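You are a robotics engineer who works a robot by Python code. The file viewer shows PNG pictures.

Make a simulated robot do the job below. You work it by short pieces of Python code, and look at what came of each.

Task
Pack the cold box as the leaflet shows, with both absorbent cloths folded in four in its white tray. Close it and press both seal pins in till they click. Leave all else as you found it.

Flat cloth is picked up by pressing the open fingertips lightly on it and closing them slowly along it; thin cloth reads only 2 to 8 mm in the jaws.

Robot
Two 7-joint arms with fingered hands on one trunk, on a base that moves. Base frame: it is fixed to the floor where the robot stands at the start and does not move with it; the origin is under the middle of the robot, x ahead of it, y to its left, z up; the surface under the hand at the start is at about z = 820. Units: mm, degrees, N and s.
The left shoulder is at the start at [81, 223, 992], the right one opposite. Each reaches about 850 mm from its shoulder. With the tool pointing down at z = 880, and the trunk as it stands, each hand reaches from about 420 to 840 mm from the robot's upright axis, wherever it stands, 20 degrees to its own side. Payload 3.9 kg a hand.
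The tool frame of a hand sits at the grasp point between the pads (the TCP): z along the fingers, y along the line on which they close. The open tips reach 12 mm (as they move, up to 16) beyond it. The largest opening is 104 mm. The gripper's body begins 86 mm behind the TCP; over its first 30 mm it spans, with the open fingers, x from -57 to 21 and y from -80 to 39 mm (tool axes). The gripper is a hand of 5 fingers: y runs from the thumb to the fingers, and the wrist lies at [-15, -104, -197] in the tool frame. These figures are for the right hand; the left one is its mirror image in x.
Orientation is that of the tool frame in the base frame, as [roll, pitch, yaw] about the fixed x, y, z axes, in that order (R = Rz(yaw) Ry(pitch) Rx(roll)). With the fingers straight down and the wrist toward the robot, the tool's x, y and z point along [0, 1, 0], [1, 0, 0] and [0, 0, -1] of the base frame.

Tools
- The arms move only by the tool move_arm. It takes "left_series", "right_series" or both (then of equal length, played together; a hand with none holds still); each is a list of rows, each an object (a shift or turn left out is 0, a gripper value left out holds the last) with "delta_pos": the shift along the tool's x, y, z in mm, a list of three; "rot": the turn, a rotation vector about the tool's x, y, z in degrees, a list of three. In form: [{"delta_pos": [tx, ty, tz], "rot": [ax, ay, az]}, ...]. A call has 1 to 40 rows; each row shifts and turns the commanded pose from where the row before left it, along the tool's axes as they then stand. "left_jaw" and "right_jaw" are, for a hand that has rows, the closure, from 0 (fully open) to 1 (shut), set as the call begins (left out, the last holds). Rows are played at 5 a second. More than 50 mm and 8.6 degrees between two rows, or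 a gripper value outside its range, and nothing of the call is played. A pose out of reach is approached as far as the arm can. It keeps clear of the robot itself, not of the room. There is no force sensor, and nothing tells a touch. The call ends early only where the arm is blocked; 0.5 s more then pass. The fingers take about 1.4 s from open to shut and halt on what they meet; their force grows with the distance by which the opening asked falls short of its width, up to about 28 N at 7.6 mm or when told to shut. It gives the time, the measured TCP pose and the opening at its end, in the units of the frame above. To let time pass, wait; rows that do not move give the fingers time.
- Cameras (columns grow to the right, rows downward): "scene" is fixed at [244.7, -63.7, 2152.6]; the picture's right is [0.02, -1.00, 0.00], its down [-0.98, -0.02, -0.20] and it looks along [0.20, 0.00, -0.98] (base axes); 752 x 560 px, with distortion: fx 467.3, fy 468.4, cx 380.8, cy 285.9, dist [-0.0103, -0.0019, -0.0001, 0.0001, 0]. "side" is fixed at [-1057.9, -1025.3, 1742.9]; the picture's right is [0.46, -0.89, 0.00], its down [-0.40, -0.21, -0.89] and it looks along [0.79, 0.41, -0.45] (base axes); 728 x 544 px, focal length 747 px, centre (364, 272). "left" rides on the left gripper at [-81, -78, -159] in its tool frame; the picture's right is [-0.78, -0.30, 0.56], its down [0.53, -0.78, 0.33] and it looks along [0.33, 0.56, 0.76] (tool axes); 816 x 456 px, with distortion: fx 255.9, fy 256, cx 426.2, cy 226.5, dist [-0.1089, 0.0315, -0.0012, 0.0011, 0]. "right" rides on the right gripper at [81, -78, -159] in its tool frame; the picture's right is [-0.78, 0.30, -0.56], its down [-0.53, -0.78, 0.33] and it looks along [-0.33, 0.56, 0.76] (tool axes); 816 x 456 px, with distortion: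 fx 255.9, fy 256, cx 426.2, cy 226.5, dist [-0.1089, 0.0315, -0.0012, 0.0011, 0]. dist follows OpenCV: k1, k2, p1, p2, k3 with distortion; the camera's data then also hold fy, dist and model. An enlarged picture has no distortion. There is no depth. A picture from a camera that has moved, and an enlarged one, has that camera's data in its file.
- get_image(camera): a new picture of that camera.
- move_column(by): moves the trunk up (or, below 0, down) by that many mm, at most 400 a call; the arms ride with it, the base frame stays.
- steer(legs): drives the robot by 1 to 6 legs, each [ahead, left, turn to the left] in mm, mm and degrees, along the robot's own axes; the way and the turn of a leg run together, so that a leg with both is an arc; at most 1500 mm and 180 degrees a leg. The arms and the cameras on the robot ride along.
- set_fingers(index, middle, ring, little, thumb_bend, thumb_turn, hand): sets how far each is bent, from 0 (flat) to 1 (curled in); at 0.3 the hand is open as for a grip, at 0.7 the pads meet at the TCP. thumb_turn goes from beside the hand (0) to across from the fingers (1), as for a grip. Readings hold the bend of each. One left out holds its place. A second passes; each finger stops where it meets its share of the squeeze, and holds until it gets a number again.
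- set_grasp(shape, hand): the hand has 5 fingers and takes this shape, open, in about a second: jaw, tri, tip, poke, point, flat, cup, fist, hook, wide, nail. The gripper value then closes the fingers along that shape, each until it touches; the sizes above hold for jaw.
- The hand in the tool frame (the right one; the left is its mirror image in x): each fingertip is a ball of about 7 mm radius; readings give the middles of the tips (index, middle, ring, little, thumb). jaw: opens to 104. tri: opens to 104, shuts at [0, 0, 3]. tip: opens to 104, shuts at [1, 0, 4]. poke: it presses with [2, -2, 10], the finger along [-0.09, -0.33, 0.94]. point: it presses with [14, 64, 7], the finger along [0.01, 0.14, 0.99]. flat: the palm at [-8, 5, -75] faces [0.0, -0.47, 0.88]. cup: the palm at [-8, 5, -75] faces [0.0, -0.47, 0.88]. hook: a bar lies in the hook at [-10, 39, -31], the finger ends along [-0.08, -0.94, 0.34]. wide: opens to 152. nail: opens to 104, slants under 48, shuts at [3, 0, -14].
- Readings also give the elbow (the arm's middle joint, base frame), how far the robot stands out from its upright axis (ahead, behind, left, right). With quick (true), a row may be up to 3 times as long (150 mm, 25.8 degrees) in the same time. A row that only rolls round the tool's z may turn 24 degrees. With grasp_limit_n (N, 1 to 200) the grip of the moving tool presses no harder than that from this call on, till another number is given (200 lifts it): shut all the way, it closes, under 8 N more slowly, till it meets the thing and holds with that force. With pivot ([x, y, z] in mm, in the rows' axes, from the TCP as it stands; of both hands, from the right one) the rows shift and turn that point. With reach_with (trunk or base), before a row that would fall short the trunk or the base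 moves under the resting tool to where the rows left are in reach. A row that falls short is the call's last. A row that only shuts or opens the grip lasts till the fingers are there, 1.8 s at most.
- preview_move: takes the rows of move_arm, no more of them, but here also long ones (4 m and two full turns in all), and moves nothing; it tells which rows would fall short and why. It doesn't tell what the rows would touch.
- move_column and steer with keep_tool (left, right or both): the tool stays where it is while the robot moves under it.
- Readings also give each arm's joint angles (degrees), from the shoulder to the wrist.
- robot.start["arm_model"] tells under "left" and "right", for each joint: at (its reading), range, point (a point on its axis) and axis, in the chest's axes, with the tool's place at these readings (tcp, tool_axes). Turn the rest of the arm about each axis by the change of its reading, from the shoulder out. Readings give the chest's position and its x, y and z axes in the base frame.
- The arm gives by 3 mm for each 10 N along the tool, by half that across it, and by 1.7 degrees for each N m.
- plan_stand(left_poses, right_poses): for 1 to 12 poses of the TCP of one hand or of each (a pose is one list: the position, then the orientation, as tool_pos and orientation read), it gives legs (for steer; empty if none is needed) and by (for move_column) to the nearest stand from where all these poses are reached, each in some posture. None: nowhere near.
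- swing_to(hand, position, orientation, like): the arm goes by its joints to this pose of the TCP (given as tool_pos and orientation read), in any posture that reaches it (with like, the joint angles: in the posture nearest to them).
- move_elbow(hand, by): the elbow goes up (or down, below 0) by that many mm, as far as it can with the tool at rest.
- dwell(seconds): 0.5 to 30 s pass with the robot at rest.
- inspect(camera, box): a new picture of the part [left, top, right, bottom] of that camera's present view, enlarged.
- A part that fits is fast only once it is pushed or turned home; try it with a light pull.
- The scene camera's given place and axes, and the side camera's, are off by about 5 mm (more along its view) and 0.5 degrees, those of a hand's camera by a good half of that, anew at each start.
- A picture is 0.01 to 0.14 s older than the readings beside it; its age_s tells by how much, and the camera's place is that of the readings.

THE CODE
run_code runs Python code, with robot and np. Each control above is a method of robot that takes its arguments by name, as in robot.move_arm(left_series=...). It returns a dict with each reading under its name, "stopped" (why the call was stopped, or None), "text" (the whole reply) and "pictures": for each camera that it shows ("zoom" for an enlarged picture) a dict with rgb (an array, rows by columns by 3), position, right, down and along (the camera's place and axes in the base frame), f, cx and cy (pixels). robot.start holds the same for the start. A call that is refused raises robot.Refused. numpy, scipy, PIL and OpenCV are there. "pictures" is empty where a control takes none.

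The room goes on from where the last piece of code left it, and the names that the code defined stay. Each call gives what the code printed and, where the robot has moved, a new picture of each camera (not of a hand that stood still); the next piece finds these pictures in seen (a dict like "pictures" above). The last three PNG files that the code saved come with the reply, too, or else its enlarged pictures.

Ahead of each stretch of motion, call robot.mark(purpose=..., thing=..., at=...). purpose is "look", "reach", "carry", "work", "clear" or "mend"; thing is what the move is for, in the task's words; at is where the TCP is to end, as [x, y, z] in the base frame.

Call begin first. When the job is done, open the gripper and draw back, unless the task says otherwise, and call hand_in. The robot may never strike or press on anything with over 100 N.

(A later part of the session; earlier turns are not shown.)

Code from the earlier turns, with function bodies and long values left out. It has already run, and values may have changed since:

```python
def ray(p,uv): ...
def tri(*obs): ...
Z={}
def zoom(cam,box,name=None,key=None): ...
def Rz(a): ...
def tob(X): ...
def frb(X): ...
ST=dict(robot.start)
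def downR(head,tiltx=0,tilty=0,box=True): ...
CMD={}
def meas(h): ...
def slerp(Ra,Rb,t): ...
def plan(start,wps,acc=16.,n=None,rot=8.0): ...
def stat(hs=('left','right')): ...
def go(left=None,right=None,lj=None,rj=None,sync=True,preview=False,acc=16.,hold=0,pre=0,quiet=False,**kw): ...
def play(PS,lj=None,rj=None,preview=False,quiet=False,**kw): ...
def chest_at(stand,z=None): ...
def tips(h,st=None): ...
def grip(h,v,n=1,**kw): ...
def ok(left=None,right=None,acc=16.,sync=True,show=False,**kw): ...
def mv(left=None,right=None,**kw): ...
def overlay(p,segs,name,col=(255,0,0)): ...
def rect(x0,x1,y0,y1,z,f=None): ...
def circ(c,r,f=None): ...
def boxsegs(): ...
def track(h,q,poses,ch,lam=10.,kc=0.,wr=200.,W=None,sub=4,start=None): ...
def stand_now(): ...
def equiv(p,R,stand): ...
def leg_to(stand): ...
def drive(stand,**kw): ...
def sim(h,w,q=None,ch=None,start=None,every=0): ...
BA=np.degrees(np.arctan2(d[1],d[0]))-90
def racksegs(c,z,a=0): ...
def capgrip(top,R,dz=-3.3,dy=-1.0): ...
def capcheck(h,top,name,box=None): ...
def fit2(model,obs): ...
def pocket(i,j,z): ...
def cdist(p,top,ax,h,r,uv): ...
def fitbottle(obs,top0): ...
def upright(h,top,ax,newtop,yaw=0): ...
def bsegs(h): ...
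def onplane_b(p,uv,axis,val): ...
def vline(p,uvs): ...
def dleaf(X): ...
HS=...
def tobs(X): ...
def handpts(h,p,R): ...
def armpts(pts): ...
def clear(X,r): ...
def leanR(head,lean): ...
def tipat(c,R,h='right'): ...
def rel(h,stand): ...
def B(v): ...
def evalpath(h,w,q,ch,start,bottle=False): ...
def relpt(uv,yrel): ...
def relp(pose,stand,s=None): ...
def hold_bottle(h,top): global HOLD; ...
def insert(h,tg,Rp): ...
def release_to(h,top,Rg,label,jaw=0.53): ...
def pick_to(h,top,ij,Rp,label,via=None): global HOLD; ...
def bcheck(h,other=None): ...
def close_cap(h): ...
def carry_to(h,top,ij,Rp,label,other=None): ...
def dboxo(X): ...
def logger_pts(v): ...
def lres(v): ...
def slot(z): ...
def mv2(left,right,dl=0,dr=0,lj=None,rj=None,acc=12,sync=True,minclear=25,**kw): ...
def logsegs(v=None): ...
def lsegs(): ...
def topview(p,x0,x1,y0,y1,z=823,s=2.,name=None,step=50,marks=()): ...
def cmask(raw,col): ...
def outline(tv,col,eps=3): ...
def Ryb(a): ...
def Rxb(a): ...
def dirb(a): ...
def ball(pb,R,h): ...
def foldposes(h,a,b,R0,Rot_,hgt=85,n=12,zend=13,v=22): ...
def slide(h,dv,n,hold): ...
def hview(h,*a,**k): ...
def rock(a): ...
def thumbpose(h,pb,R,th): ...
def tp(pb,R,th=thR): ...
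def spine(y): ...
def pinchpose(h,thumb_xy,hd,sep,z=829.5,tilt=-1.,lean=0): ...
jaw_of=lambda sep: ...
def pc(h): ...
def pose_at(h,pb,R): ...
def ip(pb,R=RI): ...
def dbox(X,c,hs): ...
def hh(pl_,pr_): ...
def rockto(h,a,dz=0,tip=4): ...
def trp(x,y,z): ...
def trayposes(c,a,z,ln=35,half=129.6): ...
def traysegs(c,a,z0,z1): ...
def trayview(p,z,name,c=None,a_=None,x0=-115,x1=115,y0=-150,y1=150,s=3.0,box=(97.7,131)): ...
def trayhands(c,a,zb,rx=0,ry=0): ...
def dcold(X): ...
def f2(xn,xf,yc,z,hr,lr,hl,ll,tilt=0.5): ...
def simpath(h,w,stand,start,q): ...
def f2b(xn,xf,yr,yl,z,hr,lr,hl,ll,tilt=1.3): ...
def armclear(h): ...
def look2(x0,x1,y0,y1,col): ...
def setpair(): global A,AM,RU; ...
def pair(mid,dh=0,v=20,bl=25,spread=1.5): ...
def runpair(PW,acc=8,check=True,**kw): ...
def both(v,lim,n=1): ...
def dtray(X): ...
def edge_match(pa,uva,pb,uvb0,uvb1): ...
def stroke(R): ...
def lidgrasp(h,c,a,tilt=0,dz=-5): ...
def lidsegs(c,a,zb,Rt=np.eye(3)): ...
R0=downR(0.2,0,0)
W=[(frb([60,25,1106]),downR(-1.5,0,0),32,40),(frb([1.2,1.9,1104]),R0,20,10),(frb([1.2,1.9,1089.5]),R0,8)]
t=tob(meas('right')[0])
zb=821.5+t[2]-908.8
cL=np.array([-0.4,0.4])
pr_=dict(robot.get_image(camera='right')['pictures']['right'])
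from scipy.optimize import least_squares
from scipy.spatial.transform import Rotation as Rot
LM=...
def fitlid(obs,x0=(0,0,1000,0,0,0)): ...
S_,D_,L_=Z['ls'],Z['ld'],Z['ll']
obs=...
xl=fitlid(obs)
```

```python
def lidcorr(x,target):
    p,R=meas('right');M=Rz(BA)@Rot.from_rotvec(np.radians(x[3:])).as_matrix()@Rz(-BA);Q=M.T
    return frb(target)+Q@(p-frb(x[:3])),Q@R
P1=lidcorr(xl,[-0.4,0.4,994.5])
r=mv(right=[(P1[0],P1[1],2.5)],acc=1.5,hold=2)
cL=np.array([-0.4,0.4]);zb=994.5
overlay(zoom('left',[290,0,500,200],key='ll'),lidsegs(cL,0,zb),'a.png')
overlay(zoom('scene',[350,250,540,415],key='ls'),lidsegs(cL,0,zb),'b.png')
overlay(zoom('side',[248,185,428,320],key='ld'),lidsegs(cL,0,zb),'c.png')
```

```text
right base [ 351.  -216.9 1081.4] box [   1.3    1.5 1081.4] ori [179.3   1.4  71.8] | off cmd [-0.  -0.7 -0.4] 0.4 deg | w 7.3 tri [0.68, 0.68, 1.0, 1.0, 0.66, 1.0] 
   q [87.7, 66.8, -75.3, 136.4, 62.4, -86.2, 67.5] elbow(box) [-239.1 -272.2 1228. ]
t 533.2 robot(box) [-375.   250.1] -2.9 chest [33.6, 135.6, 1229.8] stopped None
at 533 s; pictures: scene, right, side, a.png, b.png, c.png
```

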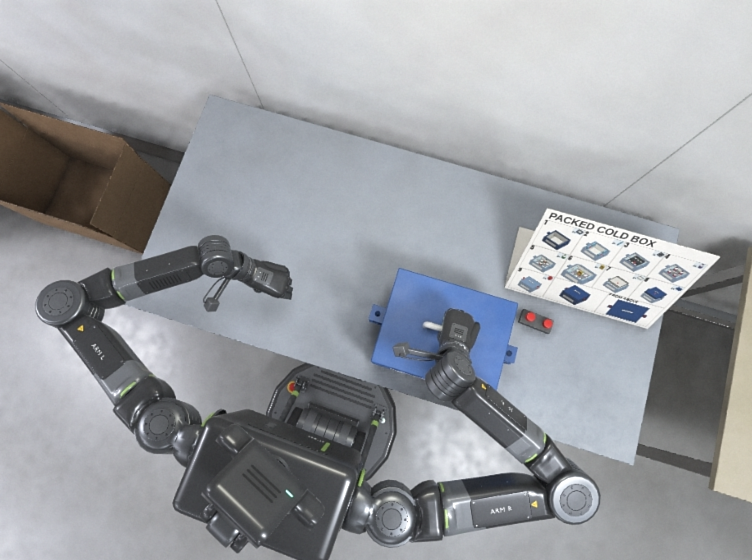

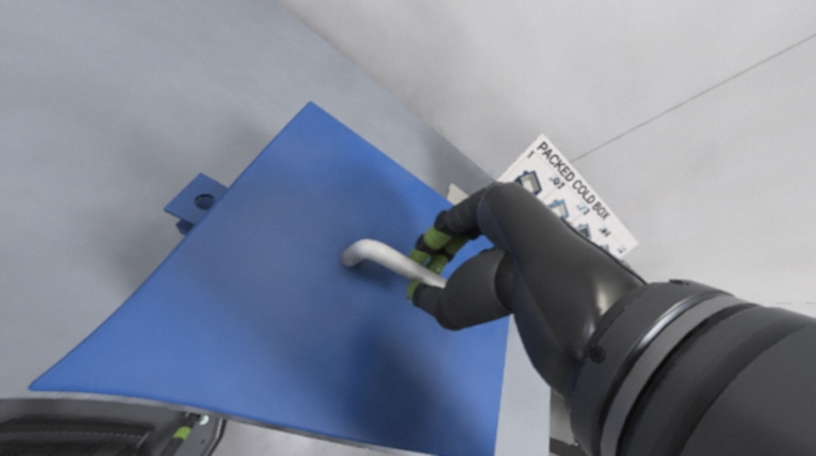

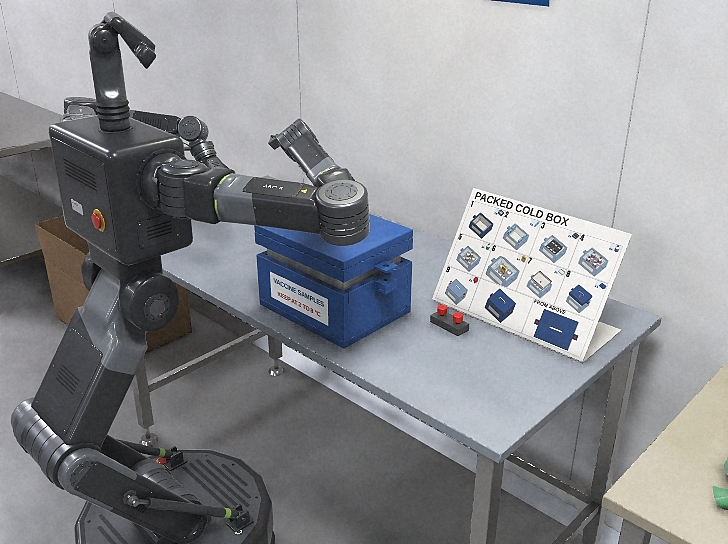

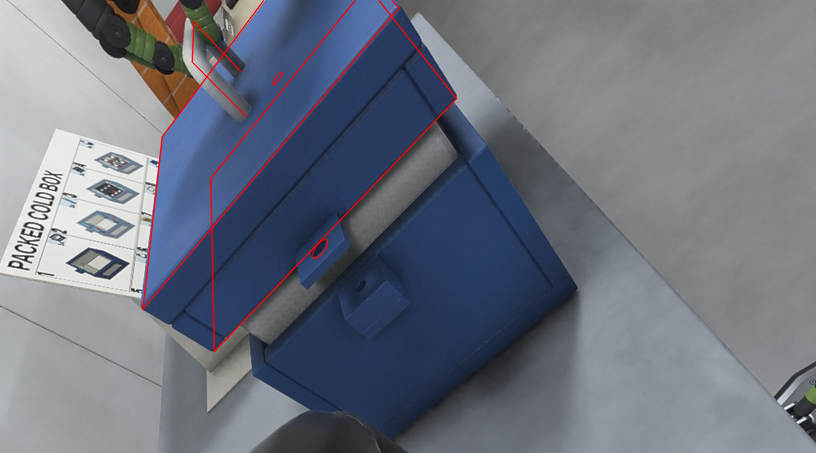

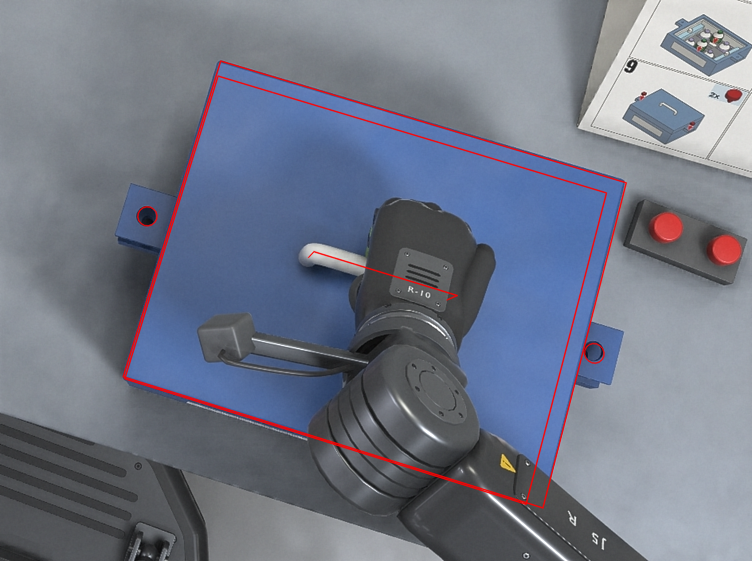

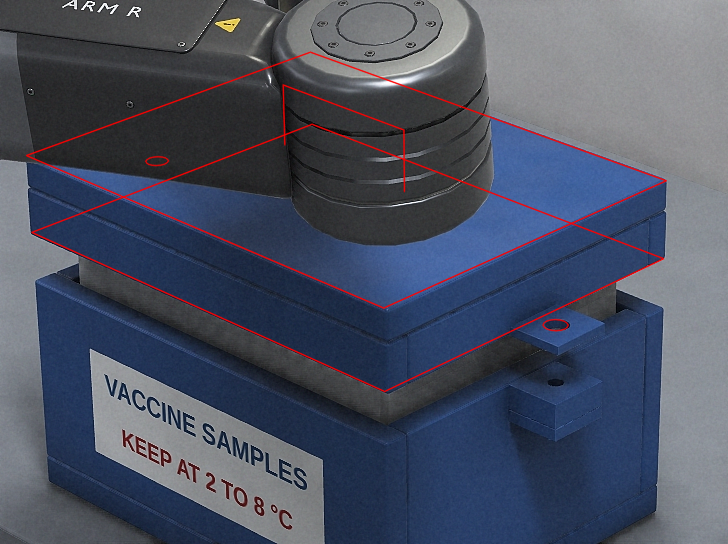

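```python
p,R=CMD['right']
r=go(right=[(p+B([0.2,-0.2,-28.5]),R,4)],sync=False,acc=2,hold=1)
cL=np.array([0,0]);zb=966
overlay(zoom('left',[290,0,500,200],key='ll'),lidsegs(cL,0,zb),'a.png')
overlay(zoom('scene',[350,250,540,415],key='ls'),lidsegs(cL,0,zb),'b.png')
overlay(zoom('side',[248,185,428,320],key='ld'),lidsegs(cL,0,zb),'c.png')
```

```text
right base [ 351.1 -216.9 1053.1] box [   1.4    1.5 1053.1] ori [179.3   1.4  71.6] | off cmd [-0.1 -0.5 -0.2] 0.2 deg | w 1.3 tri [0.71, 0.72, 1.0, 1.0, 0.69, 1.0] 
   q [83.6, 67.2, -77.4, 137.1, 57.0, -83.7, 69.0] elbow(box) [-242. -273. 1217.]
t 535.5 robot(box) [-375.   250.1] -2.9 chest [33.5, 135.7, 1229.8] stopped None
at 536 s; pictures: scene, right, side, a.png, b.png, c.png
```

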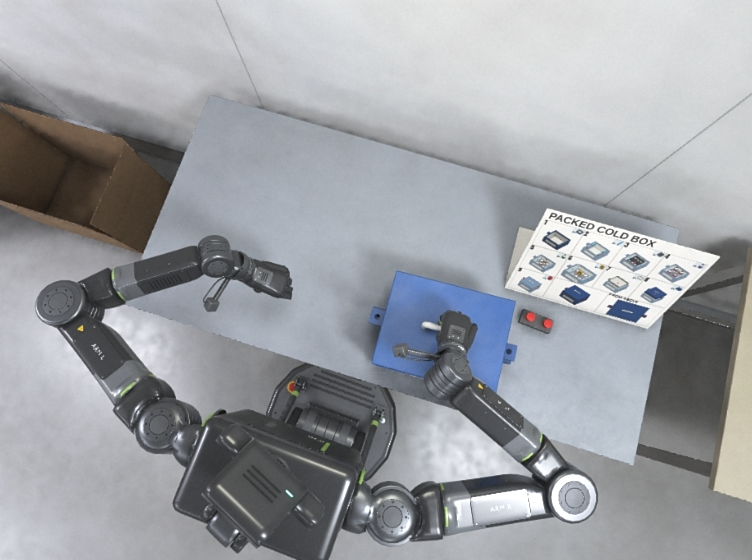

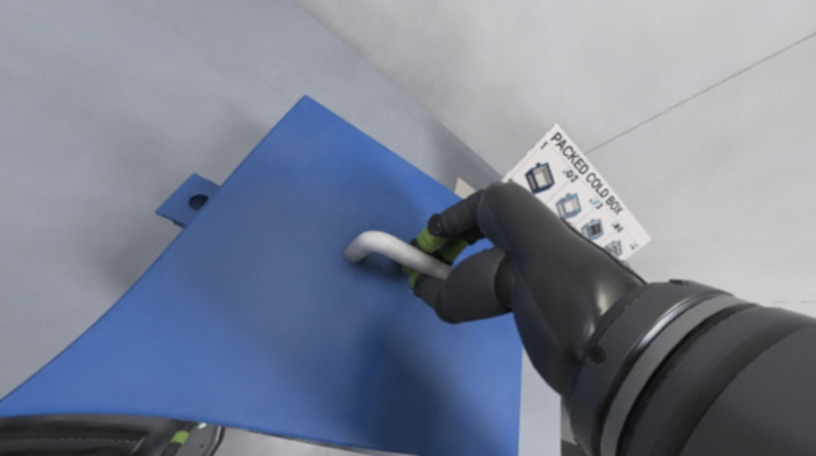

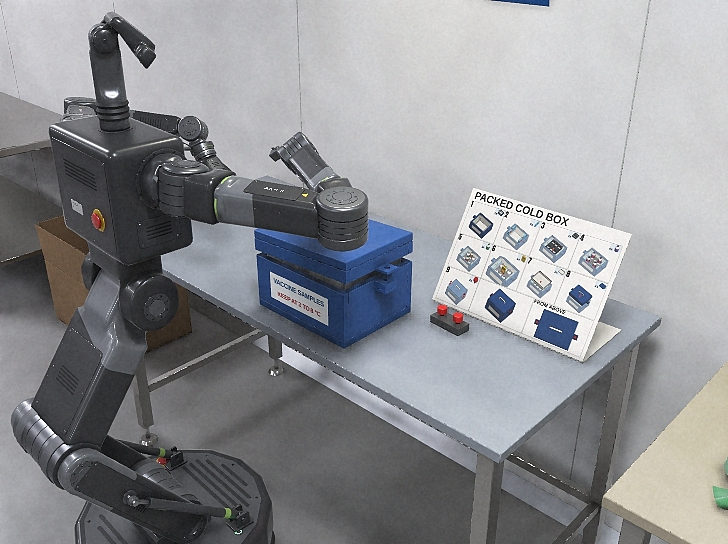

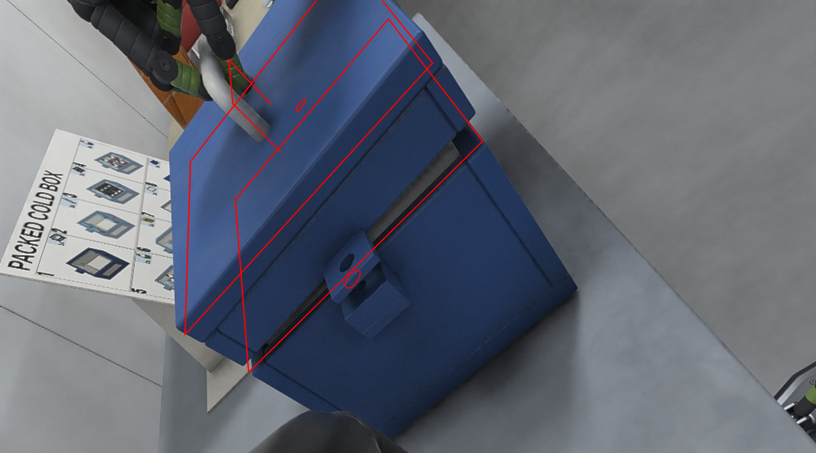

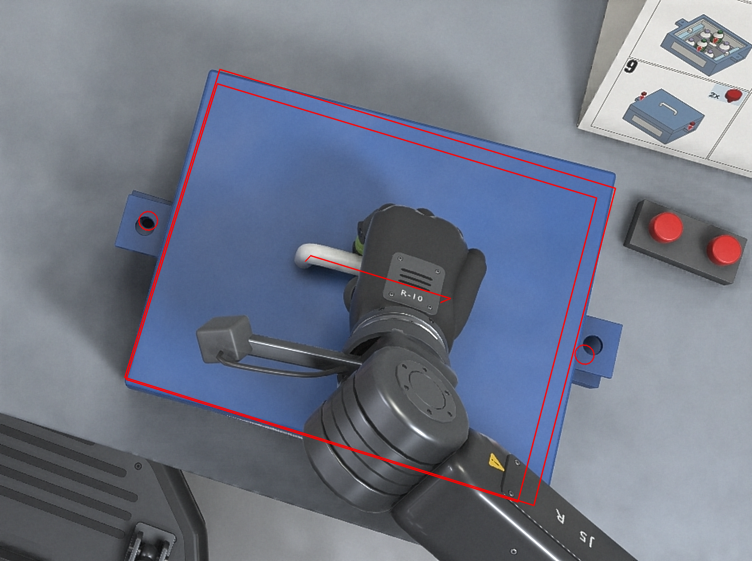

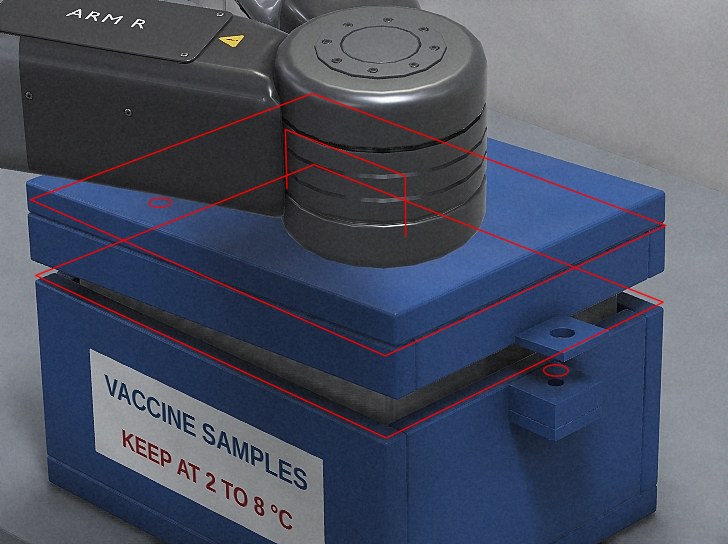

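```python
zoom('left',[290,0,500,200],'a.png',key='ll');zoom('scene',[350,250,540,415],'b.png',key='ls');zoom('side',[248,200,428,320],'c.png',key='ld')
print(ST['right_fingertips'],tobs(tips('right')).round(1))
```

```text
[[11.9, 1.3, 2.4], [-9.7, 0.8, 0.6], [-25.1, -4.9, -65.1], [-36.8, -5.1, -70.3], [1.6, -5.2, 1.1]] [[   3.2   13.3 1050.4]
 [   1.8   -8.2 1052.7]
 [  -5.2  -21.8 1118.7]
 [  -5.9  -33.3 1124.2]
 [  -3.7    3.3 1051.9]]
at 536 s; pictures: a.png, b.png, c.png
```

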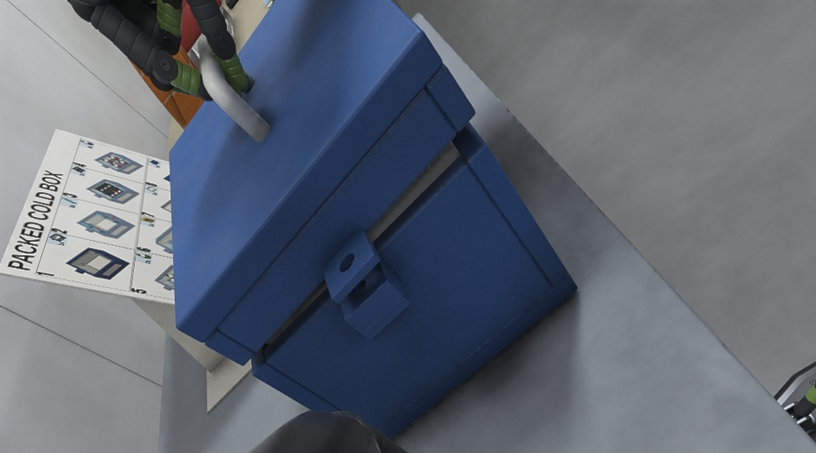

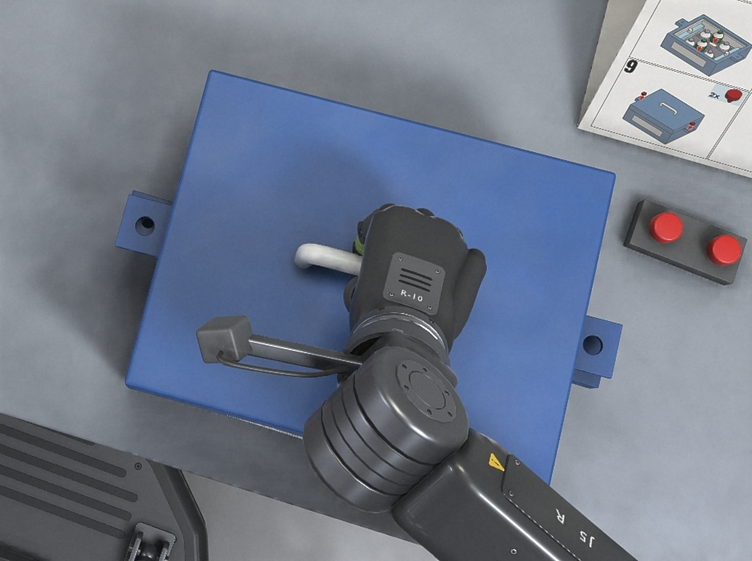

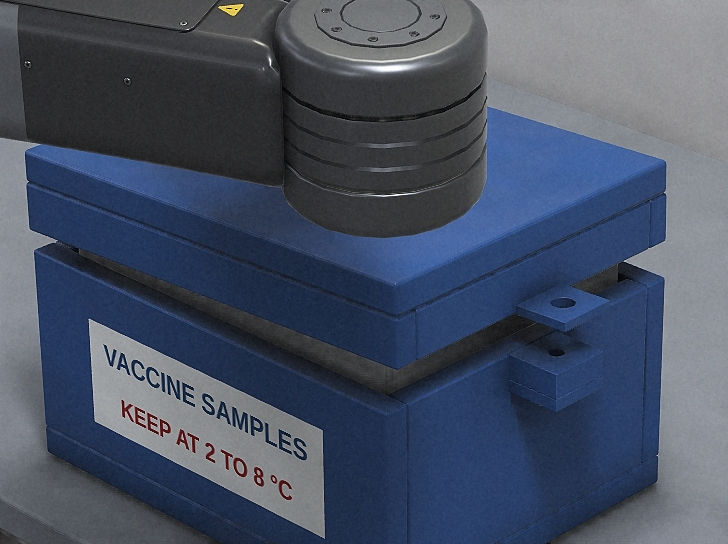

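```python
S_,D_,L_=Z['ls'],Z['ld'],Z['ll']
obs=[(S_,'FLt',(210,70)),(S_,'FRt',(616,173)),(S_,'NLt',(125,385)),(S_,'hL',(145,225)),(S_,'hR',(593,345)),
(D_,'FRt',(667,160)),(D_,'NRt',(395,285)),(D_,'NRb',(396,370)),(D_,'FRb',(665,238)),(D_,'NLb',(29,229)),(D_,'NLt',(25,151)),(D_,'hR',(563,302)),
(L_,'FLt',(176,328)),(L_,'FLb',(244,366)),(L_,'NLb',(476,113)),(L_,'NLt',(423,29)),(L_,'hL',(347,262))]
xl=fitlid(obs)
M=Rot.from_rotvec(np.radians(xl[3:])).as_matrix()
for k,v in dict(FL=(100.4,134,0),FR=(100.4,-134,0),NL=(-100.4,134,0),NR=(-100.4,-134,0)).items():print('cavity corner',k,(xl[:3]+M@np.array(v)).round(1))
print('bar',(xl[:3]+M@np.array([0,0,88.5])).round(1))
overlay(D_,traysegs((-0.7,0.7),0,962,989),'c.png');overlay(L_,traysegs((-0.7,0.7),0,962,989),'a.png')
```

```text
lid [ -0.1   0.4 981.6  -1.9   1.1   2. ] res [0.1 0.4 0.9 1.  0.3 0.7 0.3 0.7 0.6 0.6 0.7 0.3 0.2 0.9 0.5 0.8 0.2]
cavity corner FL [ 95.4 137.8 975.3]
cavity corner FR [ 105.  -129.9  984. ]
cavity corner NL [-105.3  130.7  979.2]
cavity corner NR [ -95.6 -137.   987.9]
bar [   1.5    3.3 1070. ]
at 536 s; pictures: c.png, a.png
```

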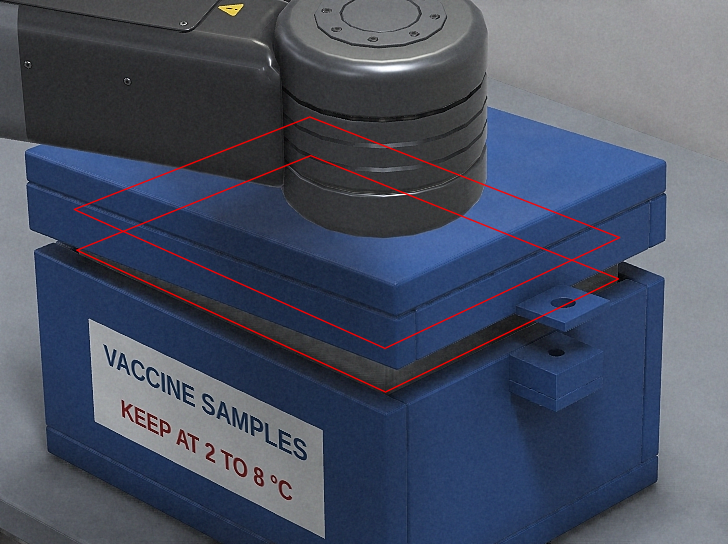

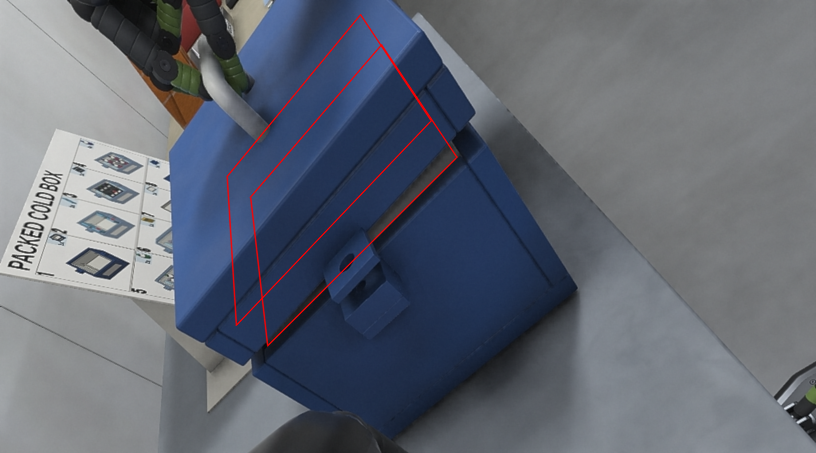

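```python
robot.mark(purpose='mend',thing='lid',at=[float(v) for v in frb([0,1,1045])])
p,R=CMD['right'];c_=frb([1.5,3.3,1070]);Q=Rz(-3.0)
P1=(c_+Q@(p-c_)+B([-1,0,1.0]),Q@R)
r=play({'right':[(p+(P1[0]-p)*t,slerp(R,P1[1],t)) for t in(0.15,0.4,0.65,0.87,1,1,1)]})
print(ST['right_fingertips'])
cL=np.array([0,0]);zb=981.6
overlay(zoom('left',[290,0,500,200],key='ll'),lidsegs(cL,0,zb),'a.png')
overlay(zoom('scene',[350,250,540,415],key='ls'),lidsegs(cL,0,zb),'b.png')
overlay(zoom('side',[248,200,428,320],key='ld'),lidsegs(cL,0,zb),'c.png')
```

```text
right base [ 350.  -216.2 1054.1] box [   0.2    1.9 1054.1] ori [179.3   1.2  68.6] | off cmd [-0.1 -0.1 -0.2] 0.3 deg | w 0.0 tri [0.7, 0.73, 1.0, 1.0, 0.72, 1.0] 
   q [83.7, 66.3, -77.3, 137.5, 56.5, -86.2, 72.5] elbow(box) [-237.2 -271.6 1217. ]
t 537.5 robot(box) [-375.   250.1] -2.9 chest [33.6, 135.7, 1229.8] stopped None
[[6.5, 4.7, 4.3], [-10.9, -0.7, 0.6], [-25.1, -4.9, -65.1], [-36.8, -5.1, -70.3], [-1.8, -2.0, -0.1]]
at 538 s; pictures: scene, right, side, a.png, b.png, c.png
```

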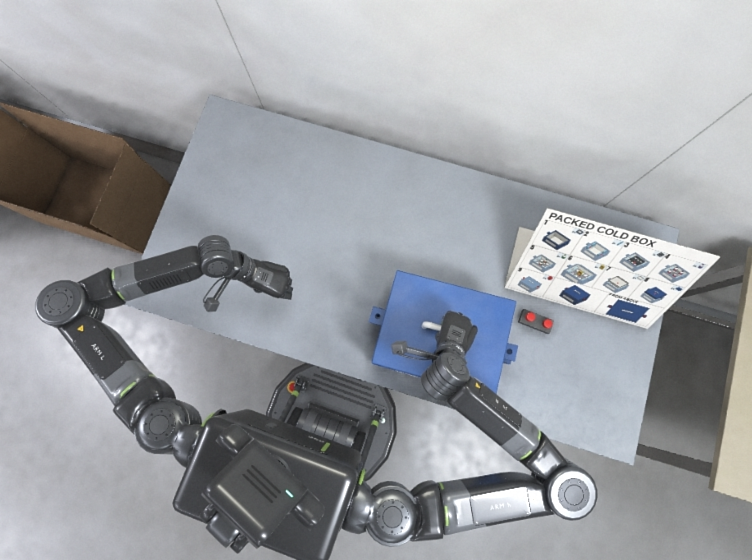

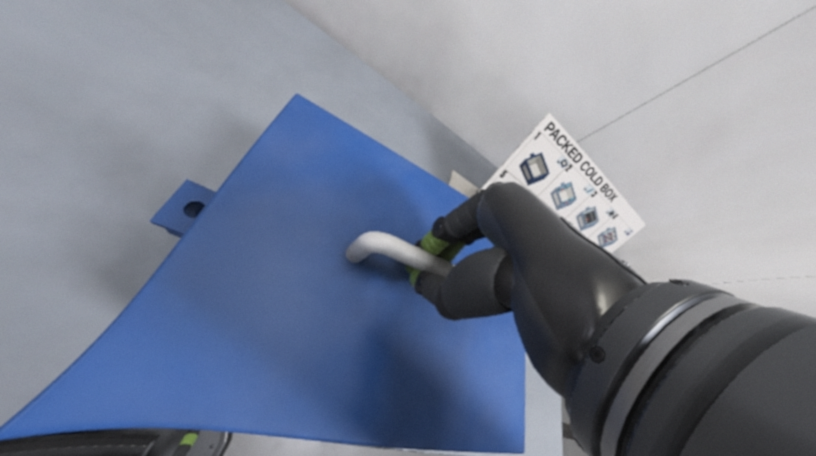

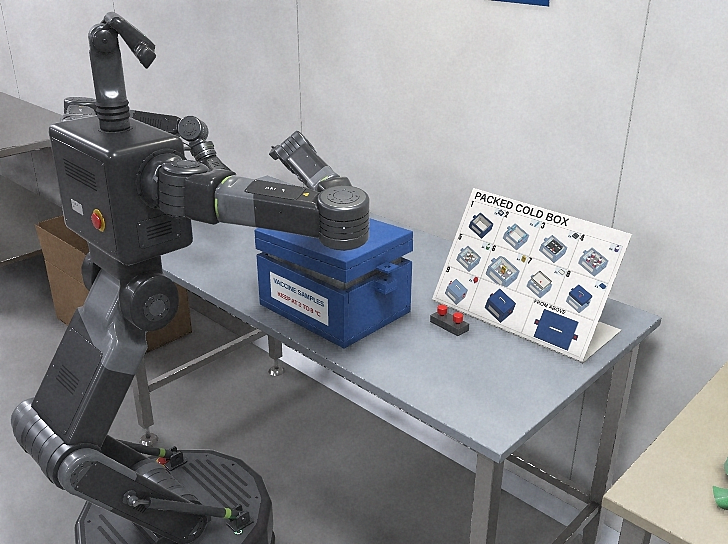

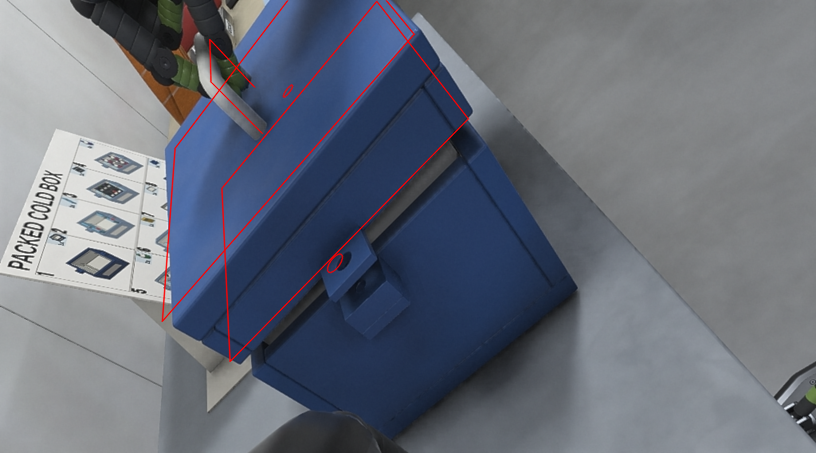

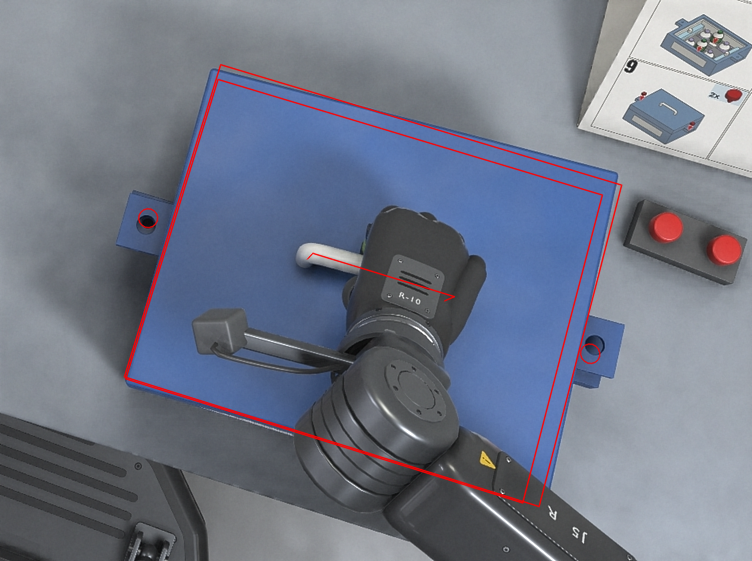

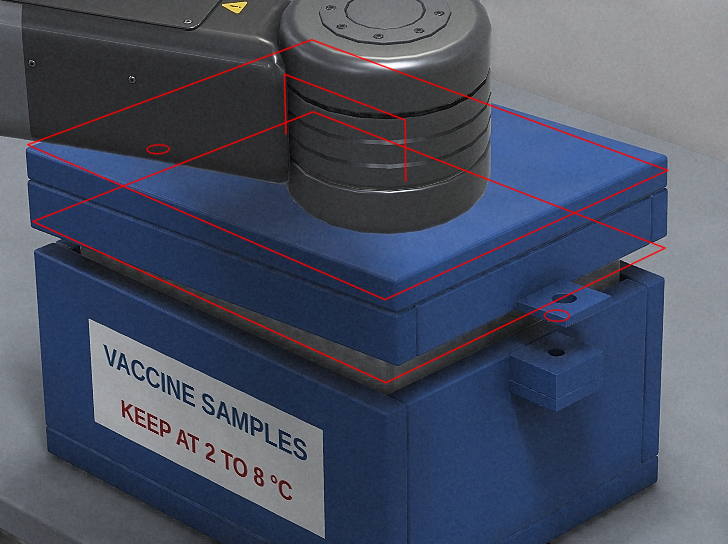

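```python
S_,D_,L_=Z['ls'],Z['ld'],Z['ll']
obs=[(S_,'FLt',(212,69)),(S_,'FRt',(618,173)),(S_,'NLt',(126,384)),(S_,'hL',(146,223)),(S_,'hR',(595,345)),
(D_,'FRt',(668,155)),(D_,'NRt',(396,280)),(D_,'NRb',(397,366)),(D_,'FRb',(666,233)),(D_,'NLb',(30,226)),(D_,'hR',(565,298)),
(L_,'FLt',(172,326)),(L_,'FLb',(241,364)),(L_,'NLb',(473,112)),(L_,'NLt',(420,28)),(L_,'hL',(344,260))]
xl=fitlid(obs);M=Rot.from_rotvec(np.radians(xl[3:])).as_matrix()
for k,v in dict(FL=(100.4,134,0),FR=(100.4,-134,0),NL=(-100.4,134,0),NR=(-100.4,-134,0)).items():print('cavity corner',k,(xl[:3]+M@np.array(v)).round(1))
face=xl[:3]+M@np.array([-116.5,130,38]);print('face',face.round(1))
ftl=np.array(ST['left_fingertips']);RLp=downR(-90,0,5)
def lidx(pb):return frb(pb)-RLp@ftl[0]
WL=[(lidx([-150,250,1035]),RLp,35,50),(lidx([face[0]-20,face[1],face[2]]),RLp,22,4),(lidx([face[0]-9,face[1],face[2]]),RLp,6)]
simpath('left',WL,tuple(stand_now()),meas('left'),ST['left_joint angles'])
def dlid(X,x):
    M=Rot.from_rotvec(np.radians(x[3:])).as_matrix();d=np.abs((X-x[:3])@M-[0,0,25])-[116.5,149,25];return np.linalg.norm(np.maximum(d,0),axis=1)+np.minimum(d.max(1),0)
ps_=plan(meas('left'),WL,10)
print('lid',np.min([dlid(handpts('left',*a)[0],xl)-HS[:,3] for a in ps_],0).round(),'hh',min(hh(a,meas('right')) for a in ps_))
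print(ok(left=WL))
```

```text
lid [  0.3  -0.3 984.   -2.1   0.9   1.9] res [0.4 0.1 0.8 1.6 0.3 0.6 0.2 0.6 0.6 1.  0.6 0.3 1.  0.4 0.5 0.5]
cavity corner FL [ 96.2 136.8 977.5]
cavity corner FR [ 105.2 -130.9  987.2]
cavity corner NL [-104.5  130.2  980.8]
cavity corner NR [ -95.5 -137.5  990.5]
face [-119.9  127.  1019.2]
   left n 16 hand-box 35 arm-box 219 err 0.3 margins [ 81.  40.  57.   0.  57.  55. 128.] end q [ 87.  18. -90. 128.  68. -59.  27.] elb [ -32.  540. 1216.]
lid [  2.  25.  62.  67.  16.  25.  30.  35.  55.  81.  61. 103. 164. 167. 175.] hh 50.86872488384547
True
at 538 s; pictures: scene, side
```

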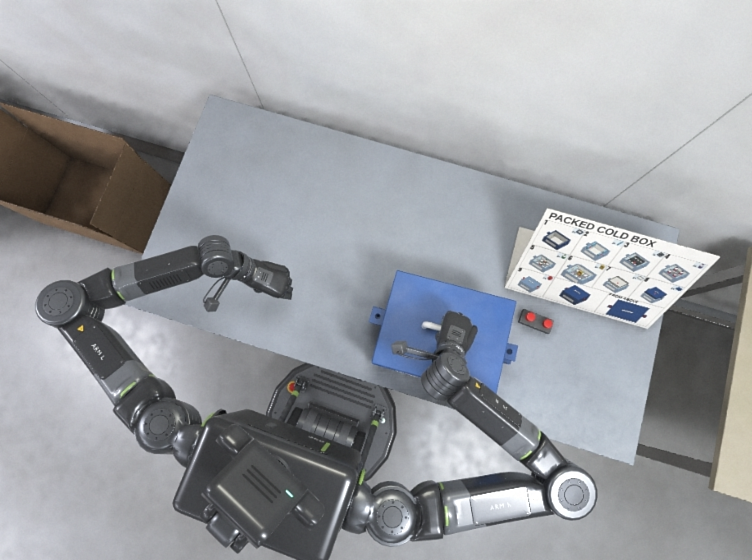

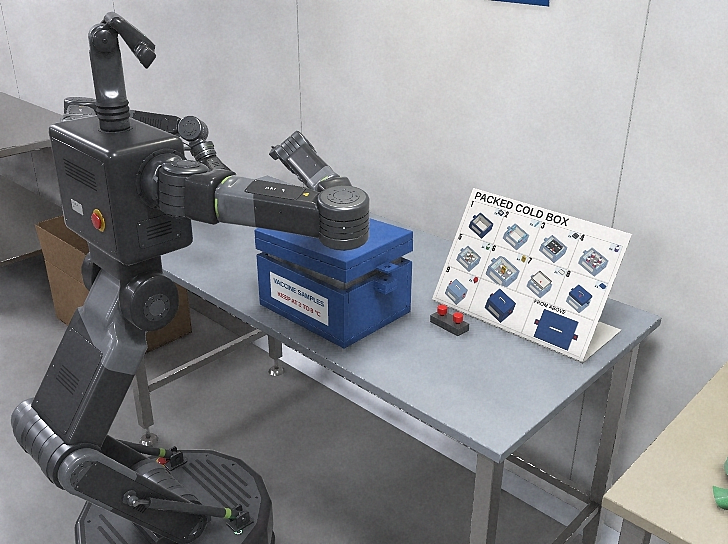

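```python
WL=[(lidx([-40,270,1050]),RLp,38,50),(lidx([-132,165,1052]),RLp,30,20),(lidx([face[0]-19,face[1],face[2]]),RLp,16,4),(lidx([face[0]-9,face[1],face[2]]),RLp,5,0.01),(lidx([-116.5-6.5,face[1],face[2]]),RLp,1.5)]
simpath('left',WL,tuple(stand_now()),meas('left'),ST['left_joint angles'])
ps_=plan(meas('left'),WL[:3],10)
print('lid',np.min([dlid(handpts('left',*a)[0],xl)-HS[:,3] for a in ps_],0).round(),'hh',min(hh(a,meas('right')) for a in ps_))
robot.mark(purpose='mend',thing='lid',at=[float(v) for v in WL[-1][0]])
r=mv(left=WL,acc=10,hold=1)
print(tobs(tips('left'))[0].round(1))
cL=np.array([0,0]);zb=984
overlay(zoom('left',[300,130,620,400],key='ll'),lidsegs(cL,0,zb),'a.png')
overlay(zoom('scene',[350,250,540,415],key='ls'),lidsegs(cL,0,zb),'b.png')
overlay(zoom('side',[248,200,428,320],key='ld'),lidsegs(cL,0,zb),'c.png')
```

```text
left n 20 hand-box 31 arm-box 218 err 0.1 margins [ 76.  40.  55.  11.  57.  58. 128.] end q [ 90.  18. -92. 127.  69. -56.  27.] elb [ -32.  542. 1232.]
lid [  9.  31.  66.  67.  18.  25.  33.  39.  58.  84.  62. 104. 164. 172. 178.] hh 55.28995909122489
left base [ 272.8  -40.3 1023.8] box [-122.9  149.4 1023.8] ori [180.   -4.8 -16.1] | off cmd [ 0.2  0.5 -0.1] 0.2 deg | w 30.1 tip [0.58, 0.93, 0.95, 0.96, 0.58, 1.0] 
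   q [90.7, 18.5, -91.9, 127.8, 68.8, -56.2, 26.7] elbow(box) [ -31.9  544.5 1231. ]
t 542.8 robot(box) [-375.   250.1] -2.9 chest [33.4, 133.9, 1230.4] stopped None
[-123.   127.6 1019.2]
at 543 s; pictures: scene, left, side, a.png, b.png, c.png
```

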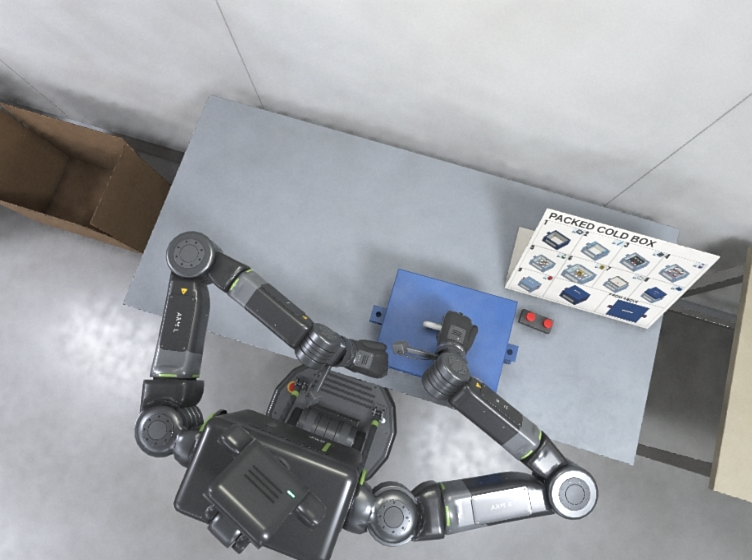

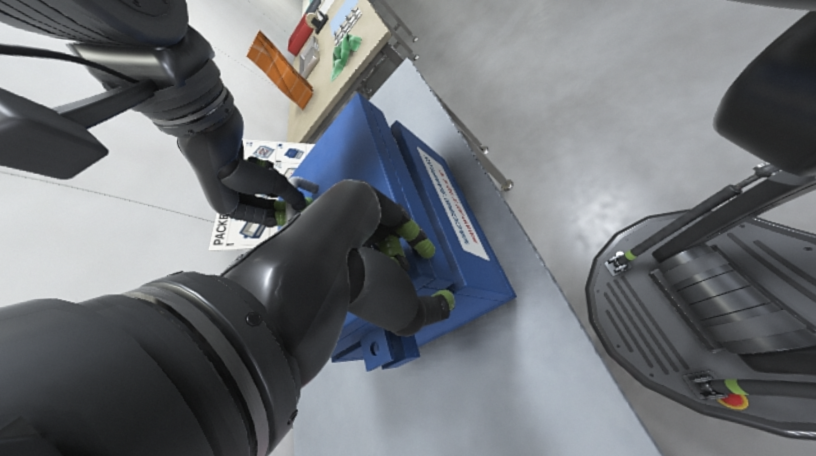

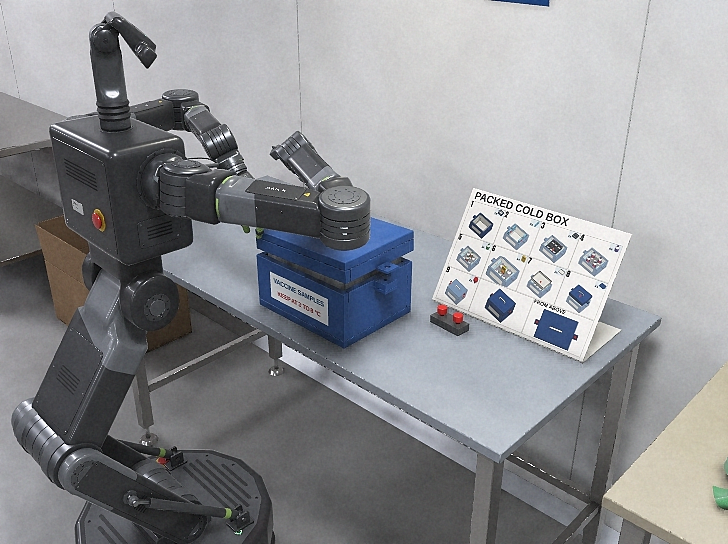

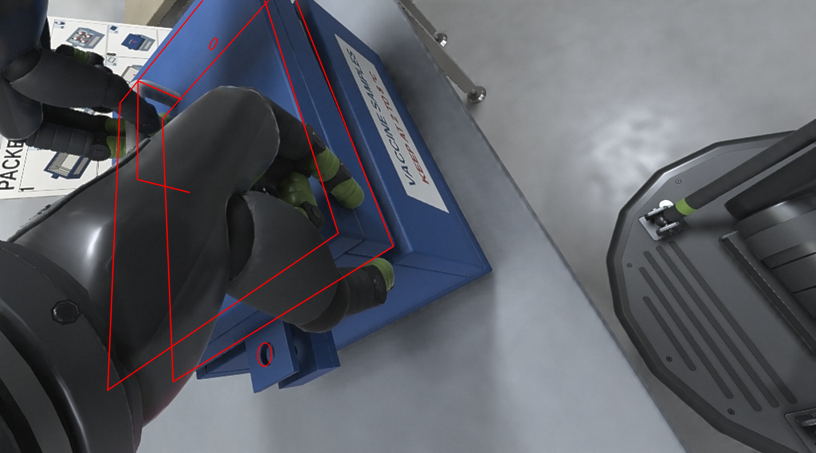

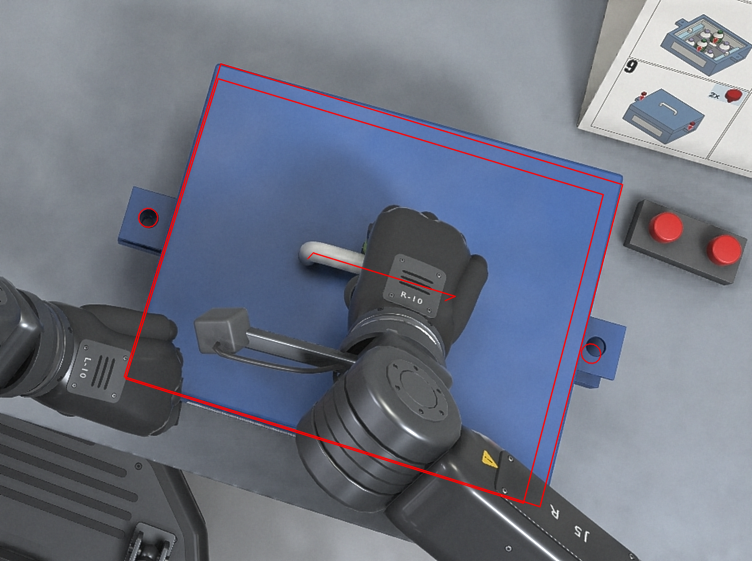

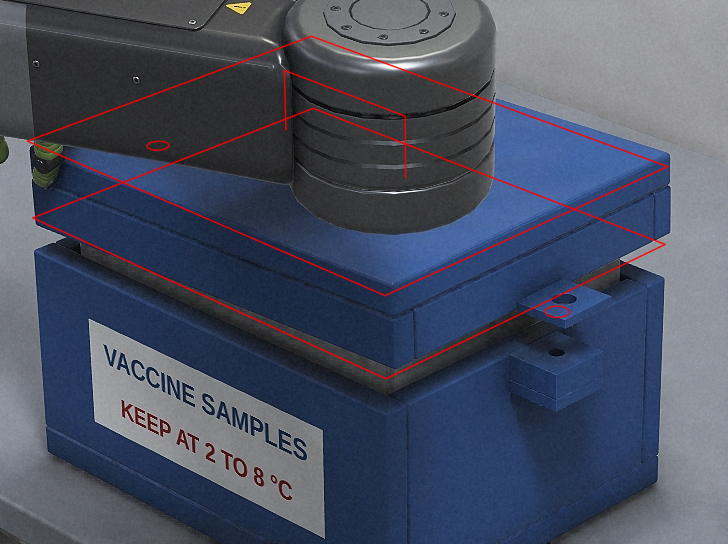

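```python
import inspect as _i
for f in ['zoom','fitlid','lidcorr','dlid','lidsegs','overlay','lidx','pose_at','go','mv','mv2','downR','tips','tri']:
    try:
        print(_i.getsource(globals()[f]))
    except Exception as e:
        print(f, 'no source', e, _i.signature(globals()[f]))
Zs=zoom('scene',[350,250,540,415],'a_scene','s')
Zd=zoom('side',[248,200,428,320],'a_side','d')
print(stat())
```

```text
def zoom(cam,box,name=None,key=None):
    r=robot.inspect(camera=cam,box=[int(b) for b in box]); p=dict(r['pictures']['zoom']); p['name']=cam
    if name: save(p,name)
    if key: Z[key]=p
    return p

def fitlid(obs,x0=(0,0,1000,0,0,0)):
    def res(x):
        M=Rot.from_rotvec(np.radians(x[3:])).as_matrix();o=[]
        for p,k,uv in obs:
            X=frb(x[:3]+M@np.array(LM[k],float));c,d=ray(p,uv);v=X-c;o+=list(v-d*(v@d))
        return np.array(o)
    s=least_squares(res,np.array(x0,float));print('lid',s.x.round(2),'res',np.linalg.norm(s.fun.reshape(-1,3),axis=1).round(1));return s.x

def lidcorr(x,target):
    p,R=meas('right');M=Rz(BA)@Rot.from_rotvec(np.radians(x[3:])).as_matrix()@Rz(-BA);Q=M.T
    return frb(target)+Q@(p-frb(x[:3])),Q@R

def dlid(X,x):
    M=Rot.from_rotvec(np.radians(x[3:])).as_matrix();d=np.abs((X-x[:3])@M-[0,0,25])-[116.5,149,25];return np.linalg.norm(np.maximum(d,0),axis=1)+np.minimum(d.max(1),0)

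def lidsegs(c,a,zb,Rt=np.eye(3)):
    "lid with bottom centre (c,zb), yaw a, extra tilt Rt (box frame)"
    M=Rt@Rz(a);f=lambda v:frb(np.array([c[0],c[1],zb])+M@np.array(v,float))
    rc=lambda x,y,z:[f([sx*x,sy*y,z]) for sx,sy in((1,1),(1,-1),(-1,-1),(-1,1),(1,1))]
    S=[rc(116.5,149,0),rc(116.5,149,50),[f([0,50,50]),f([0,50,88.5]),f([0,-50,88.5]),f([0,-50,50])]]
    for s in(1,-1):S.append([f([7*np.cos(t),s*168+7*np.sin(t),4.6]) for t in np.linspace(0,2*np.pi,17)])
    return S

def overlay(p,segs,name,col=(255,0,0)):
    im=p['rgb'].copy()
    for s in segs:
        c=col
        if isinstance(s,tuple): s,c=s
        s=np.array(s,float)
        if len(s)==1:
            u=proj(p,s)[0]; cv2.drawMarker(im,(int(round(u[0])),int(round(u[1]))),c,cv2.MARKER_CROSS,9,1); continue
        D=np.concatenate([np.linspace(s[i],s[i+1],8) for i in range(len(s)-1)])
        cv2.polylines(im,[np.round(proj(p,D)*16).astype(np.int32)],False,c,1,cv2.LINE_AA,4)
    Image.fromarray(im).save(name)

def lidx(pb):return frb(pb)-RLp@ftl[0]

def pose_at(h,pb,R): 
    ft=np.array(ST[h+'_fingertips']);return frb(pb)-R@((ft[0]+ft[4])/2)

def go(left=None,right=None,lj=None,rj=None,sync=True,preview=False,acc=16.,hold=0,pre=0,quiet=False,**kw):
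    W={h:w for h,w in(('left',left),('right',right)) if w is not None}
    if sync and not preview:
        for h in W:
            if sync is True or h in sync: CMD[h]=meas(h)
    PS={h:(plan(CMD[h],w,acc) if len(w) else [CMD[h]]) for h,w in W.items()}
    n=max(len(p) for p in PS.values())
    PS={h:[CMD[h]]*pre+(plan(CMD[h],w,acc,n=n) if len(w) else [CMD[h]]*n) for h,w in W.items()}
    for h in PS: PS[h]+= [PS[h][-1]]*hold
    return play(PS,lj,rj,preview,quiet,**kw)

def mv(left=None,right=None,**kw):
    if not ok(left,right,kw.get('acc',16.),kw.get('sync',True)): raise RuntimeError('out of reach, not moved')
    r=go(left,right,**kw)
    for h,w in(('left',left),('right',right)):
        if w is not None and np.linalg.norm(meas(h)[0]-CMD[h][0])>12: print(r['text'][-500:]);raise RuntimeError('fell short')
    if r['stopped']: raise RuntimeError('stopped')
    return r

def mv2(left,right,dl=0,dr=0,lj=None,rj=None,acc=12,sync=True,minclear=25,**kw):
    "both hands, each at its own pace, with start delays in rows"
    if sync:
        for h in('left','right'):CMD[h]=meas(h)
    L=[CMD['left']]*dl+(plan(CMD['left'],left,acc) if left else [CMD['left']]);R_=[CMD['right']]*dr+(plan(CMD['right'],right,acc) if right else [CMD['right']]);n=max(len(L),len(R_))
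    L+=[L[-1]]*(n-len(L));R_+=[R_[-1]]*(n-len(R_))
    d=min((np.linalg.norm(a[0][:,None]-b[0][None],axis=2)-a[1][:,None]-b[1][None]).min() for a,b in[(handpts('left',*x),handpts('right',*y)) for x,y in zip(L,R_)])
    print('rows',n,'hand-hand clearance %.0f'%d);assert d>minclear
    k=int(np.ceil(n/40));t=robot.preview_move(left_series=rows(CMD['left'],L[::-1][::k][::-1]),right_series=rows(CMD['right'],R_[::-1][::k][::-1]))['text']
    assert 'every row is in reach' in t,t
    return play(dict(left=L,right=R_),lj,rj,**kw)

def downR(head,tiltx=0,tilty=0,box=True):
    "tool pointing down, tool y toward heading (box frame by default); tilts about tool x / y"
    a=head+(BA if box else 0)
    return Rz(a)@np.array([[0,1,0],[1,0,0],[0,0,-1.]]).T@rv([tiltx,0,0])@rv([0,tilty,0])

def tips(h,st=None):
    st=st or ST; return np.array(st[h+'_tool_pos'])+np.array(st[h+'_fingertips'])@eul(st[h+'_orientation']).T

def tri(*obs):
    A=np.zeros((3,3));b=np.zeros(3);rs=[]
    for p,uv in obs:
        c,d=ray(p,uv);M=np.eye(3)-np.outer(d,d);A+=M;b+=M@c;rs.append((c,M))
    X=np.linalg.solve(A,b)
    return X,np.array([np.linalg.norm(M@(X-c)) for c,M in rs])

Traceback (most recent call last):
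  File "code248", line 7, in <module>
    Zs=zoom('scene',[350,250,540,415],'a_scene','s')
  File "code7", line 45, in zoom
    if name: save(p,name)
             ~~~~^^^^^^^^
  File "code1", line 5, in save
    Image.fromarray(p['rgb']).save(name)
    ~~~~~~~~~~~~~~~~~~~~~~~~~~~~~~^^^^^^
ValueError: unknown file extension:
at 543 s; pictures: 960_zoom.png
```

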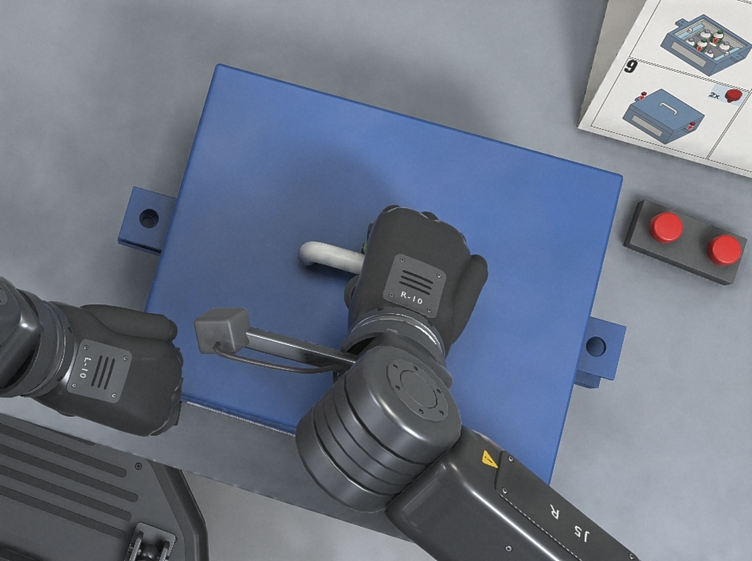

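```python
Zs=zoom('scene',[350,250,540,415],'a_scene.png','s')
Zd=zoom('side',[248,200,428,320],'a_side.png','d')
print(LM)
print(meas('right')[0],tob(meas('right')[0]),tob(meas('left')[0]))
```

```text
{'FLt': (116.5, 149, 50), 'FRt': (116.5, -149, 50), 'NLt': (-116.5, 149, 50), 'NRt': (-116.5, -149, 50), 'FLb': (116.5, 149, 0), 'FRb': (116.5, -149, 0), 'NLb': (-116.5, 149, 0), 'NRb': (-116.5, -149, 0), 'hL': (0, 168, 4.6), 'hR': (0, -168, 4.6), 'fL': (0, 50, 50), 'fR': (0, -50, 50)}
[ 350.  -217.4 1053.8] [   0.5    0.7 1053.8] [-122.9  149.4 1023.8]
at 543 s; pictures: a_scene.png, a_side.png
```

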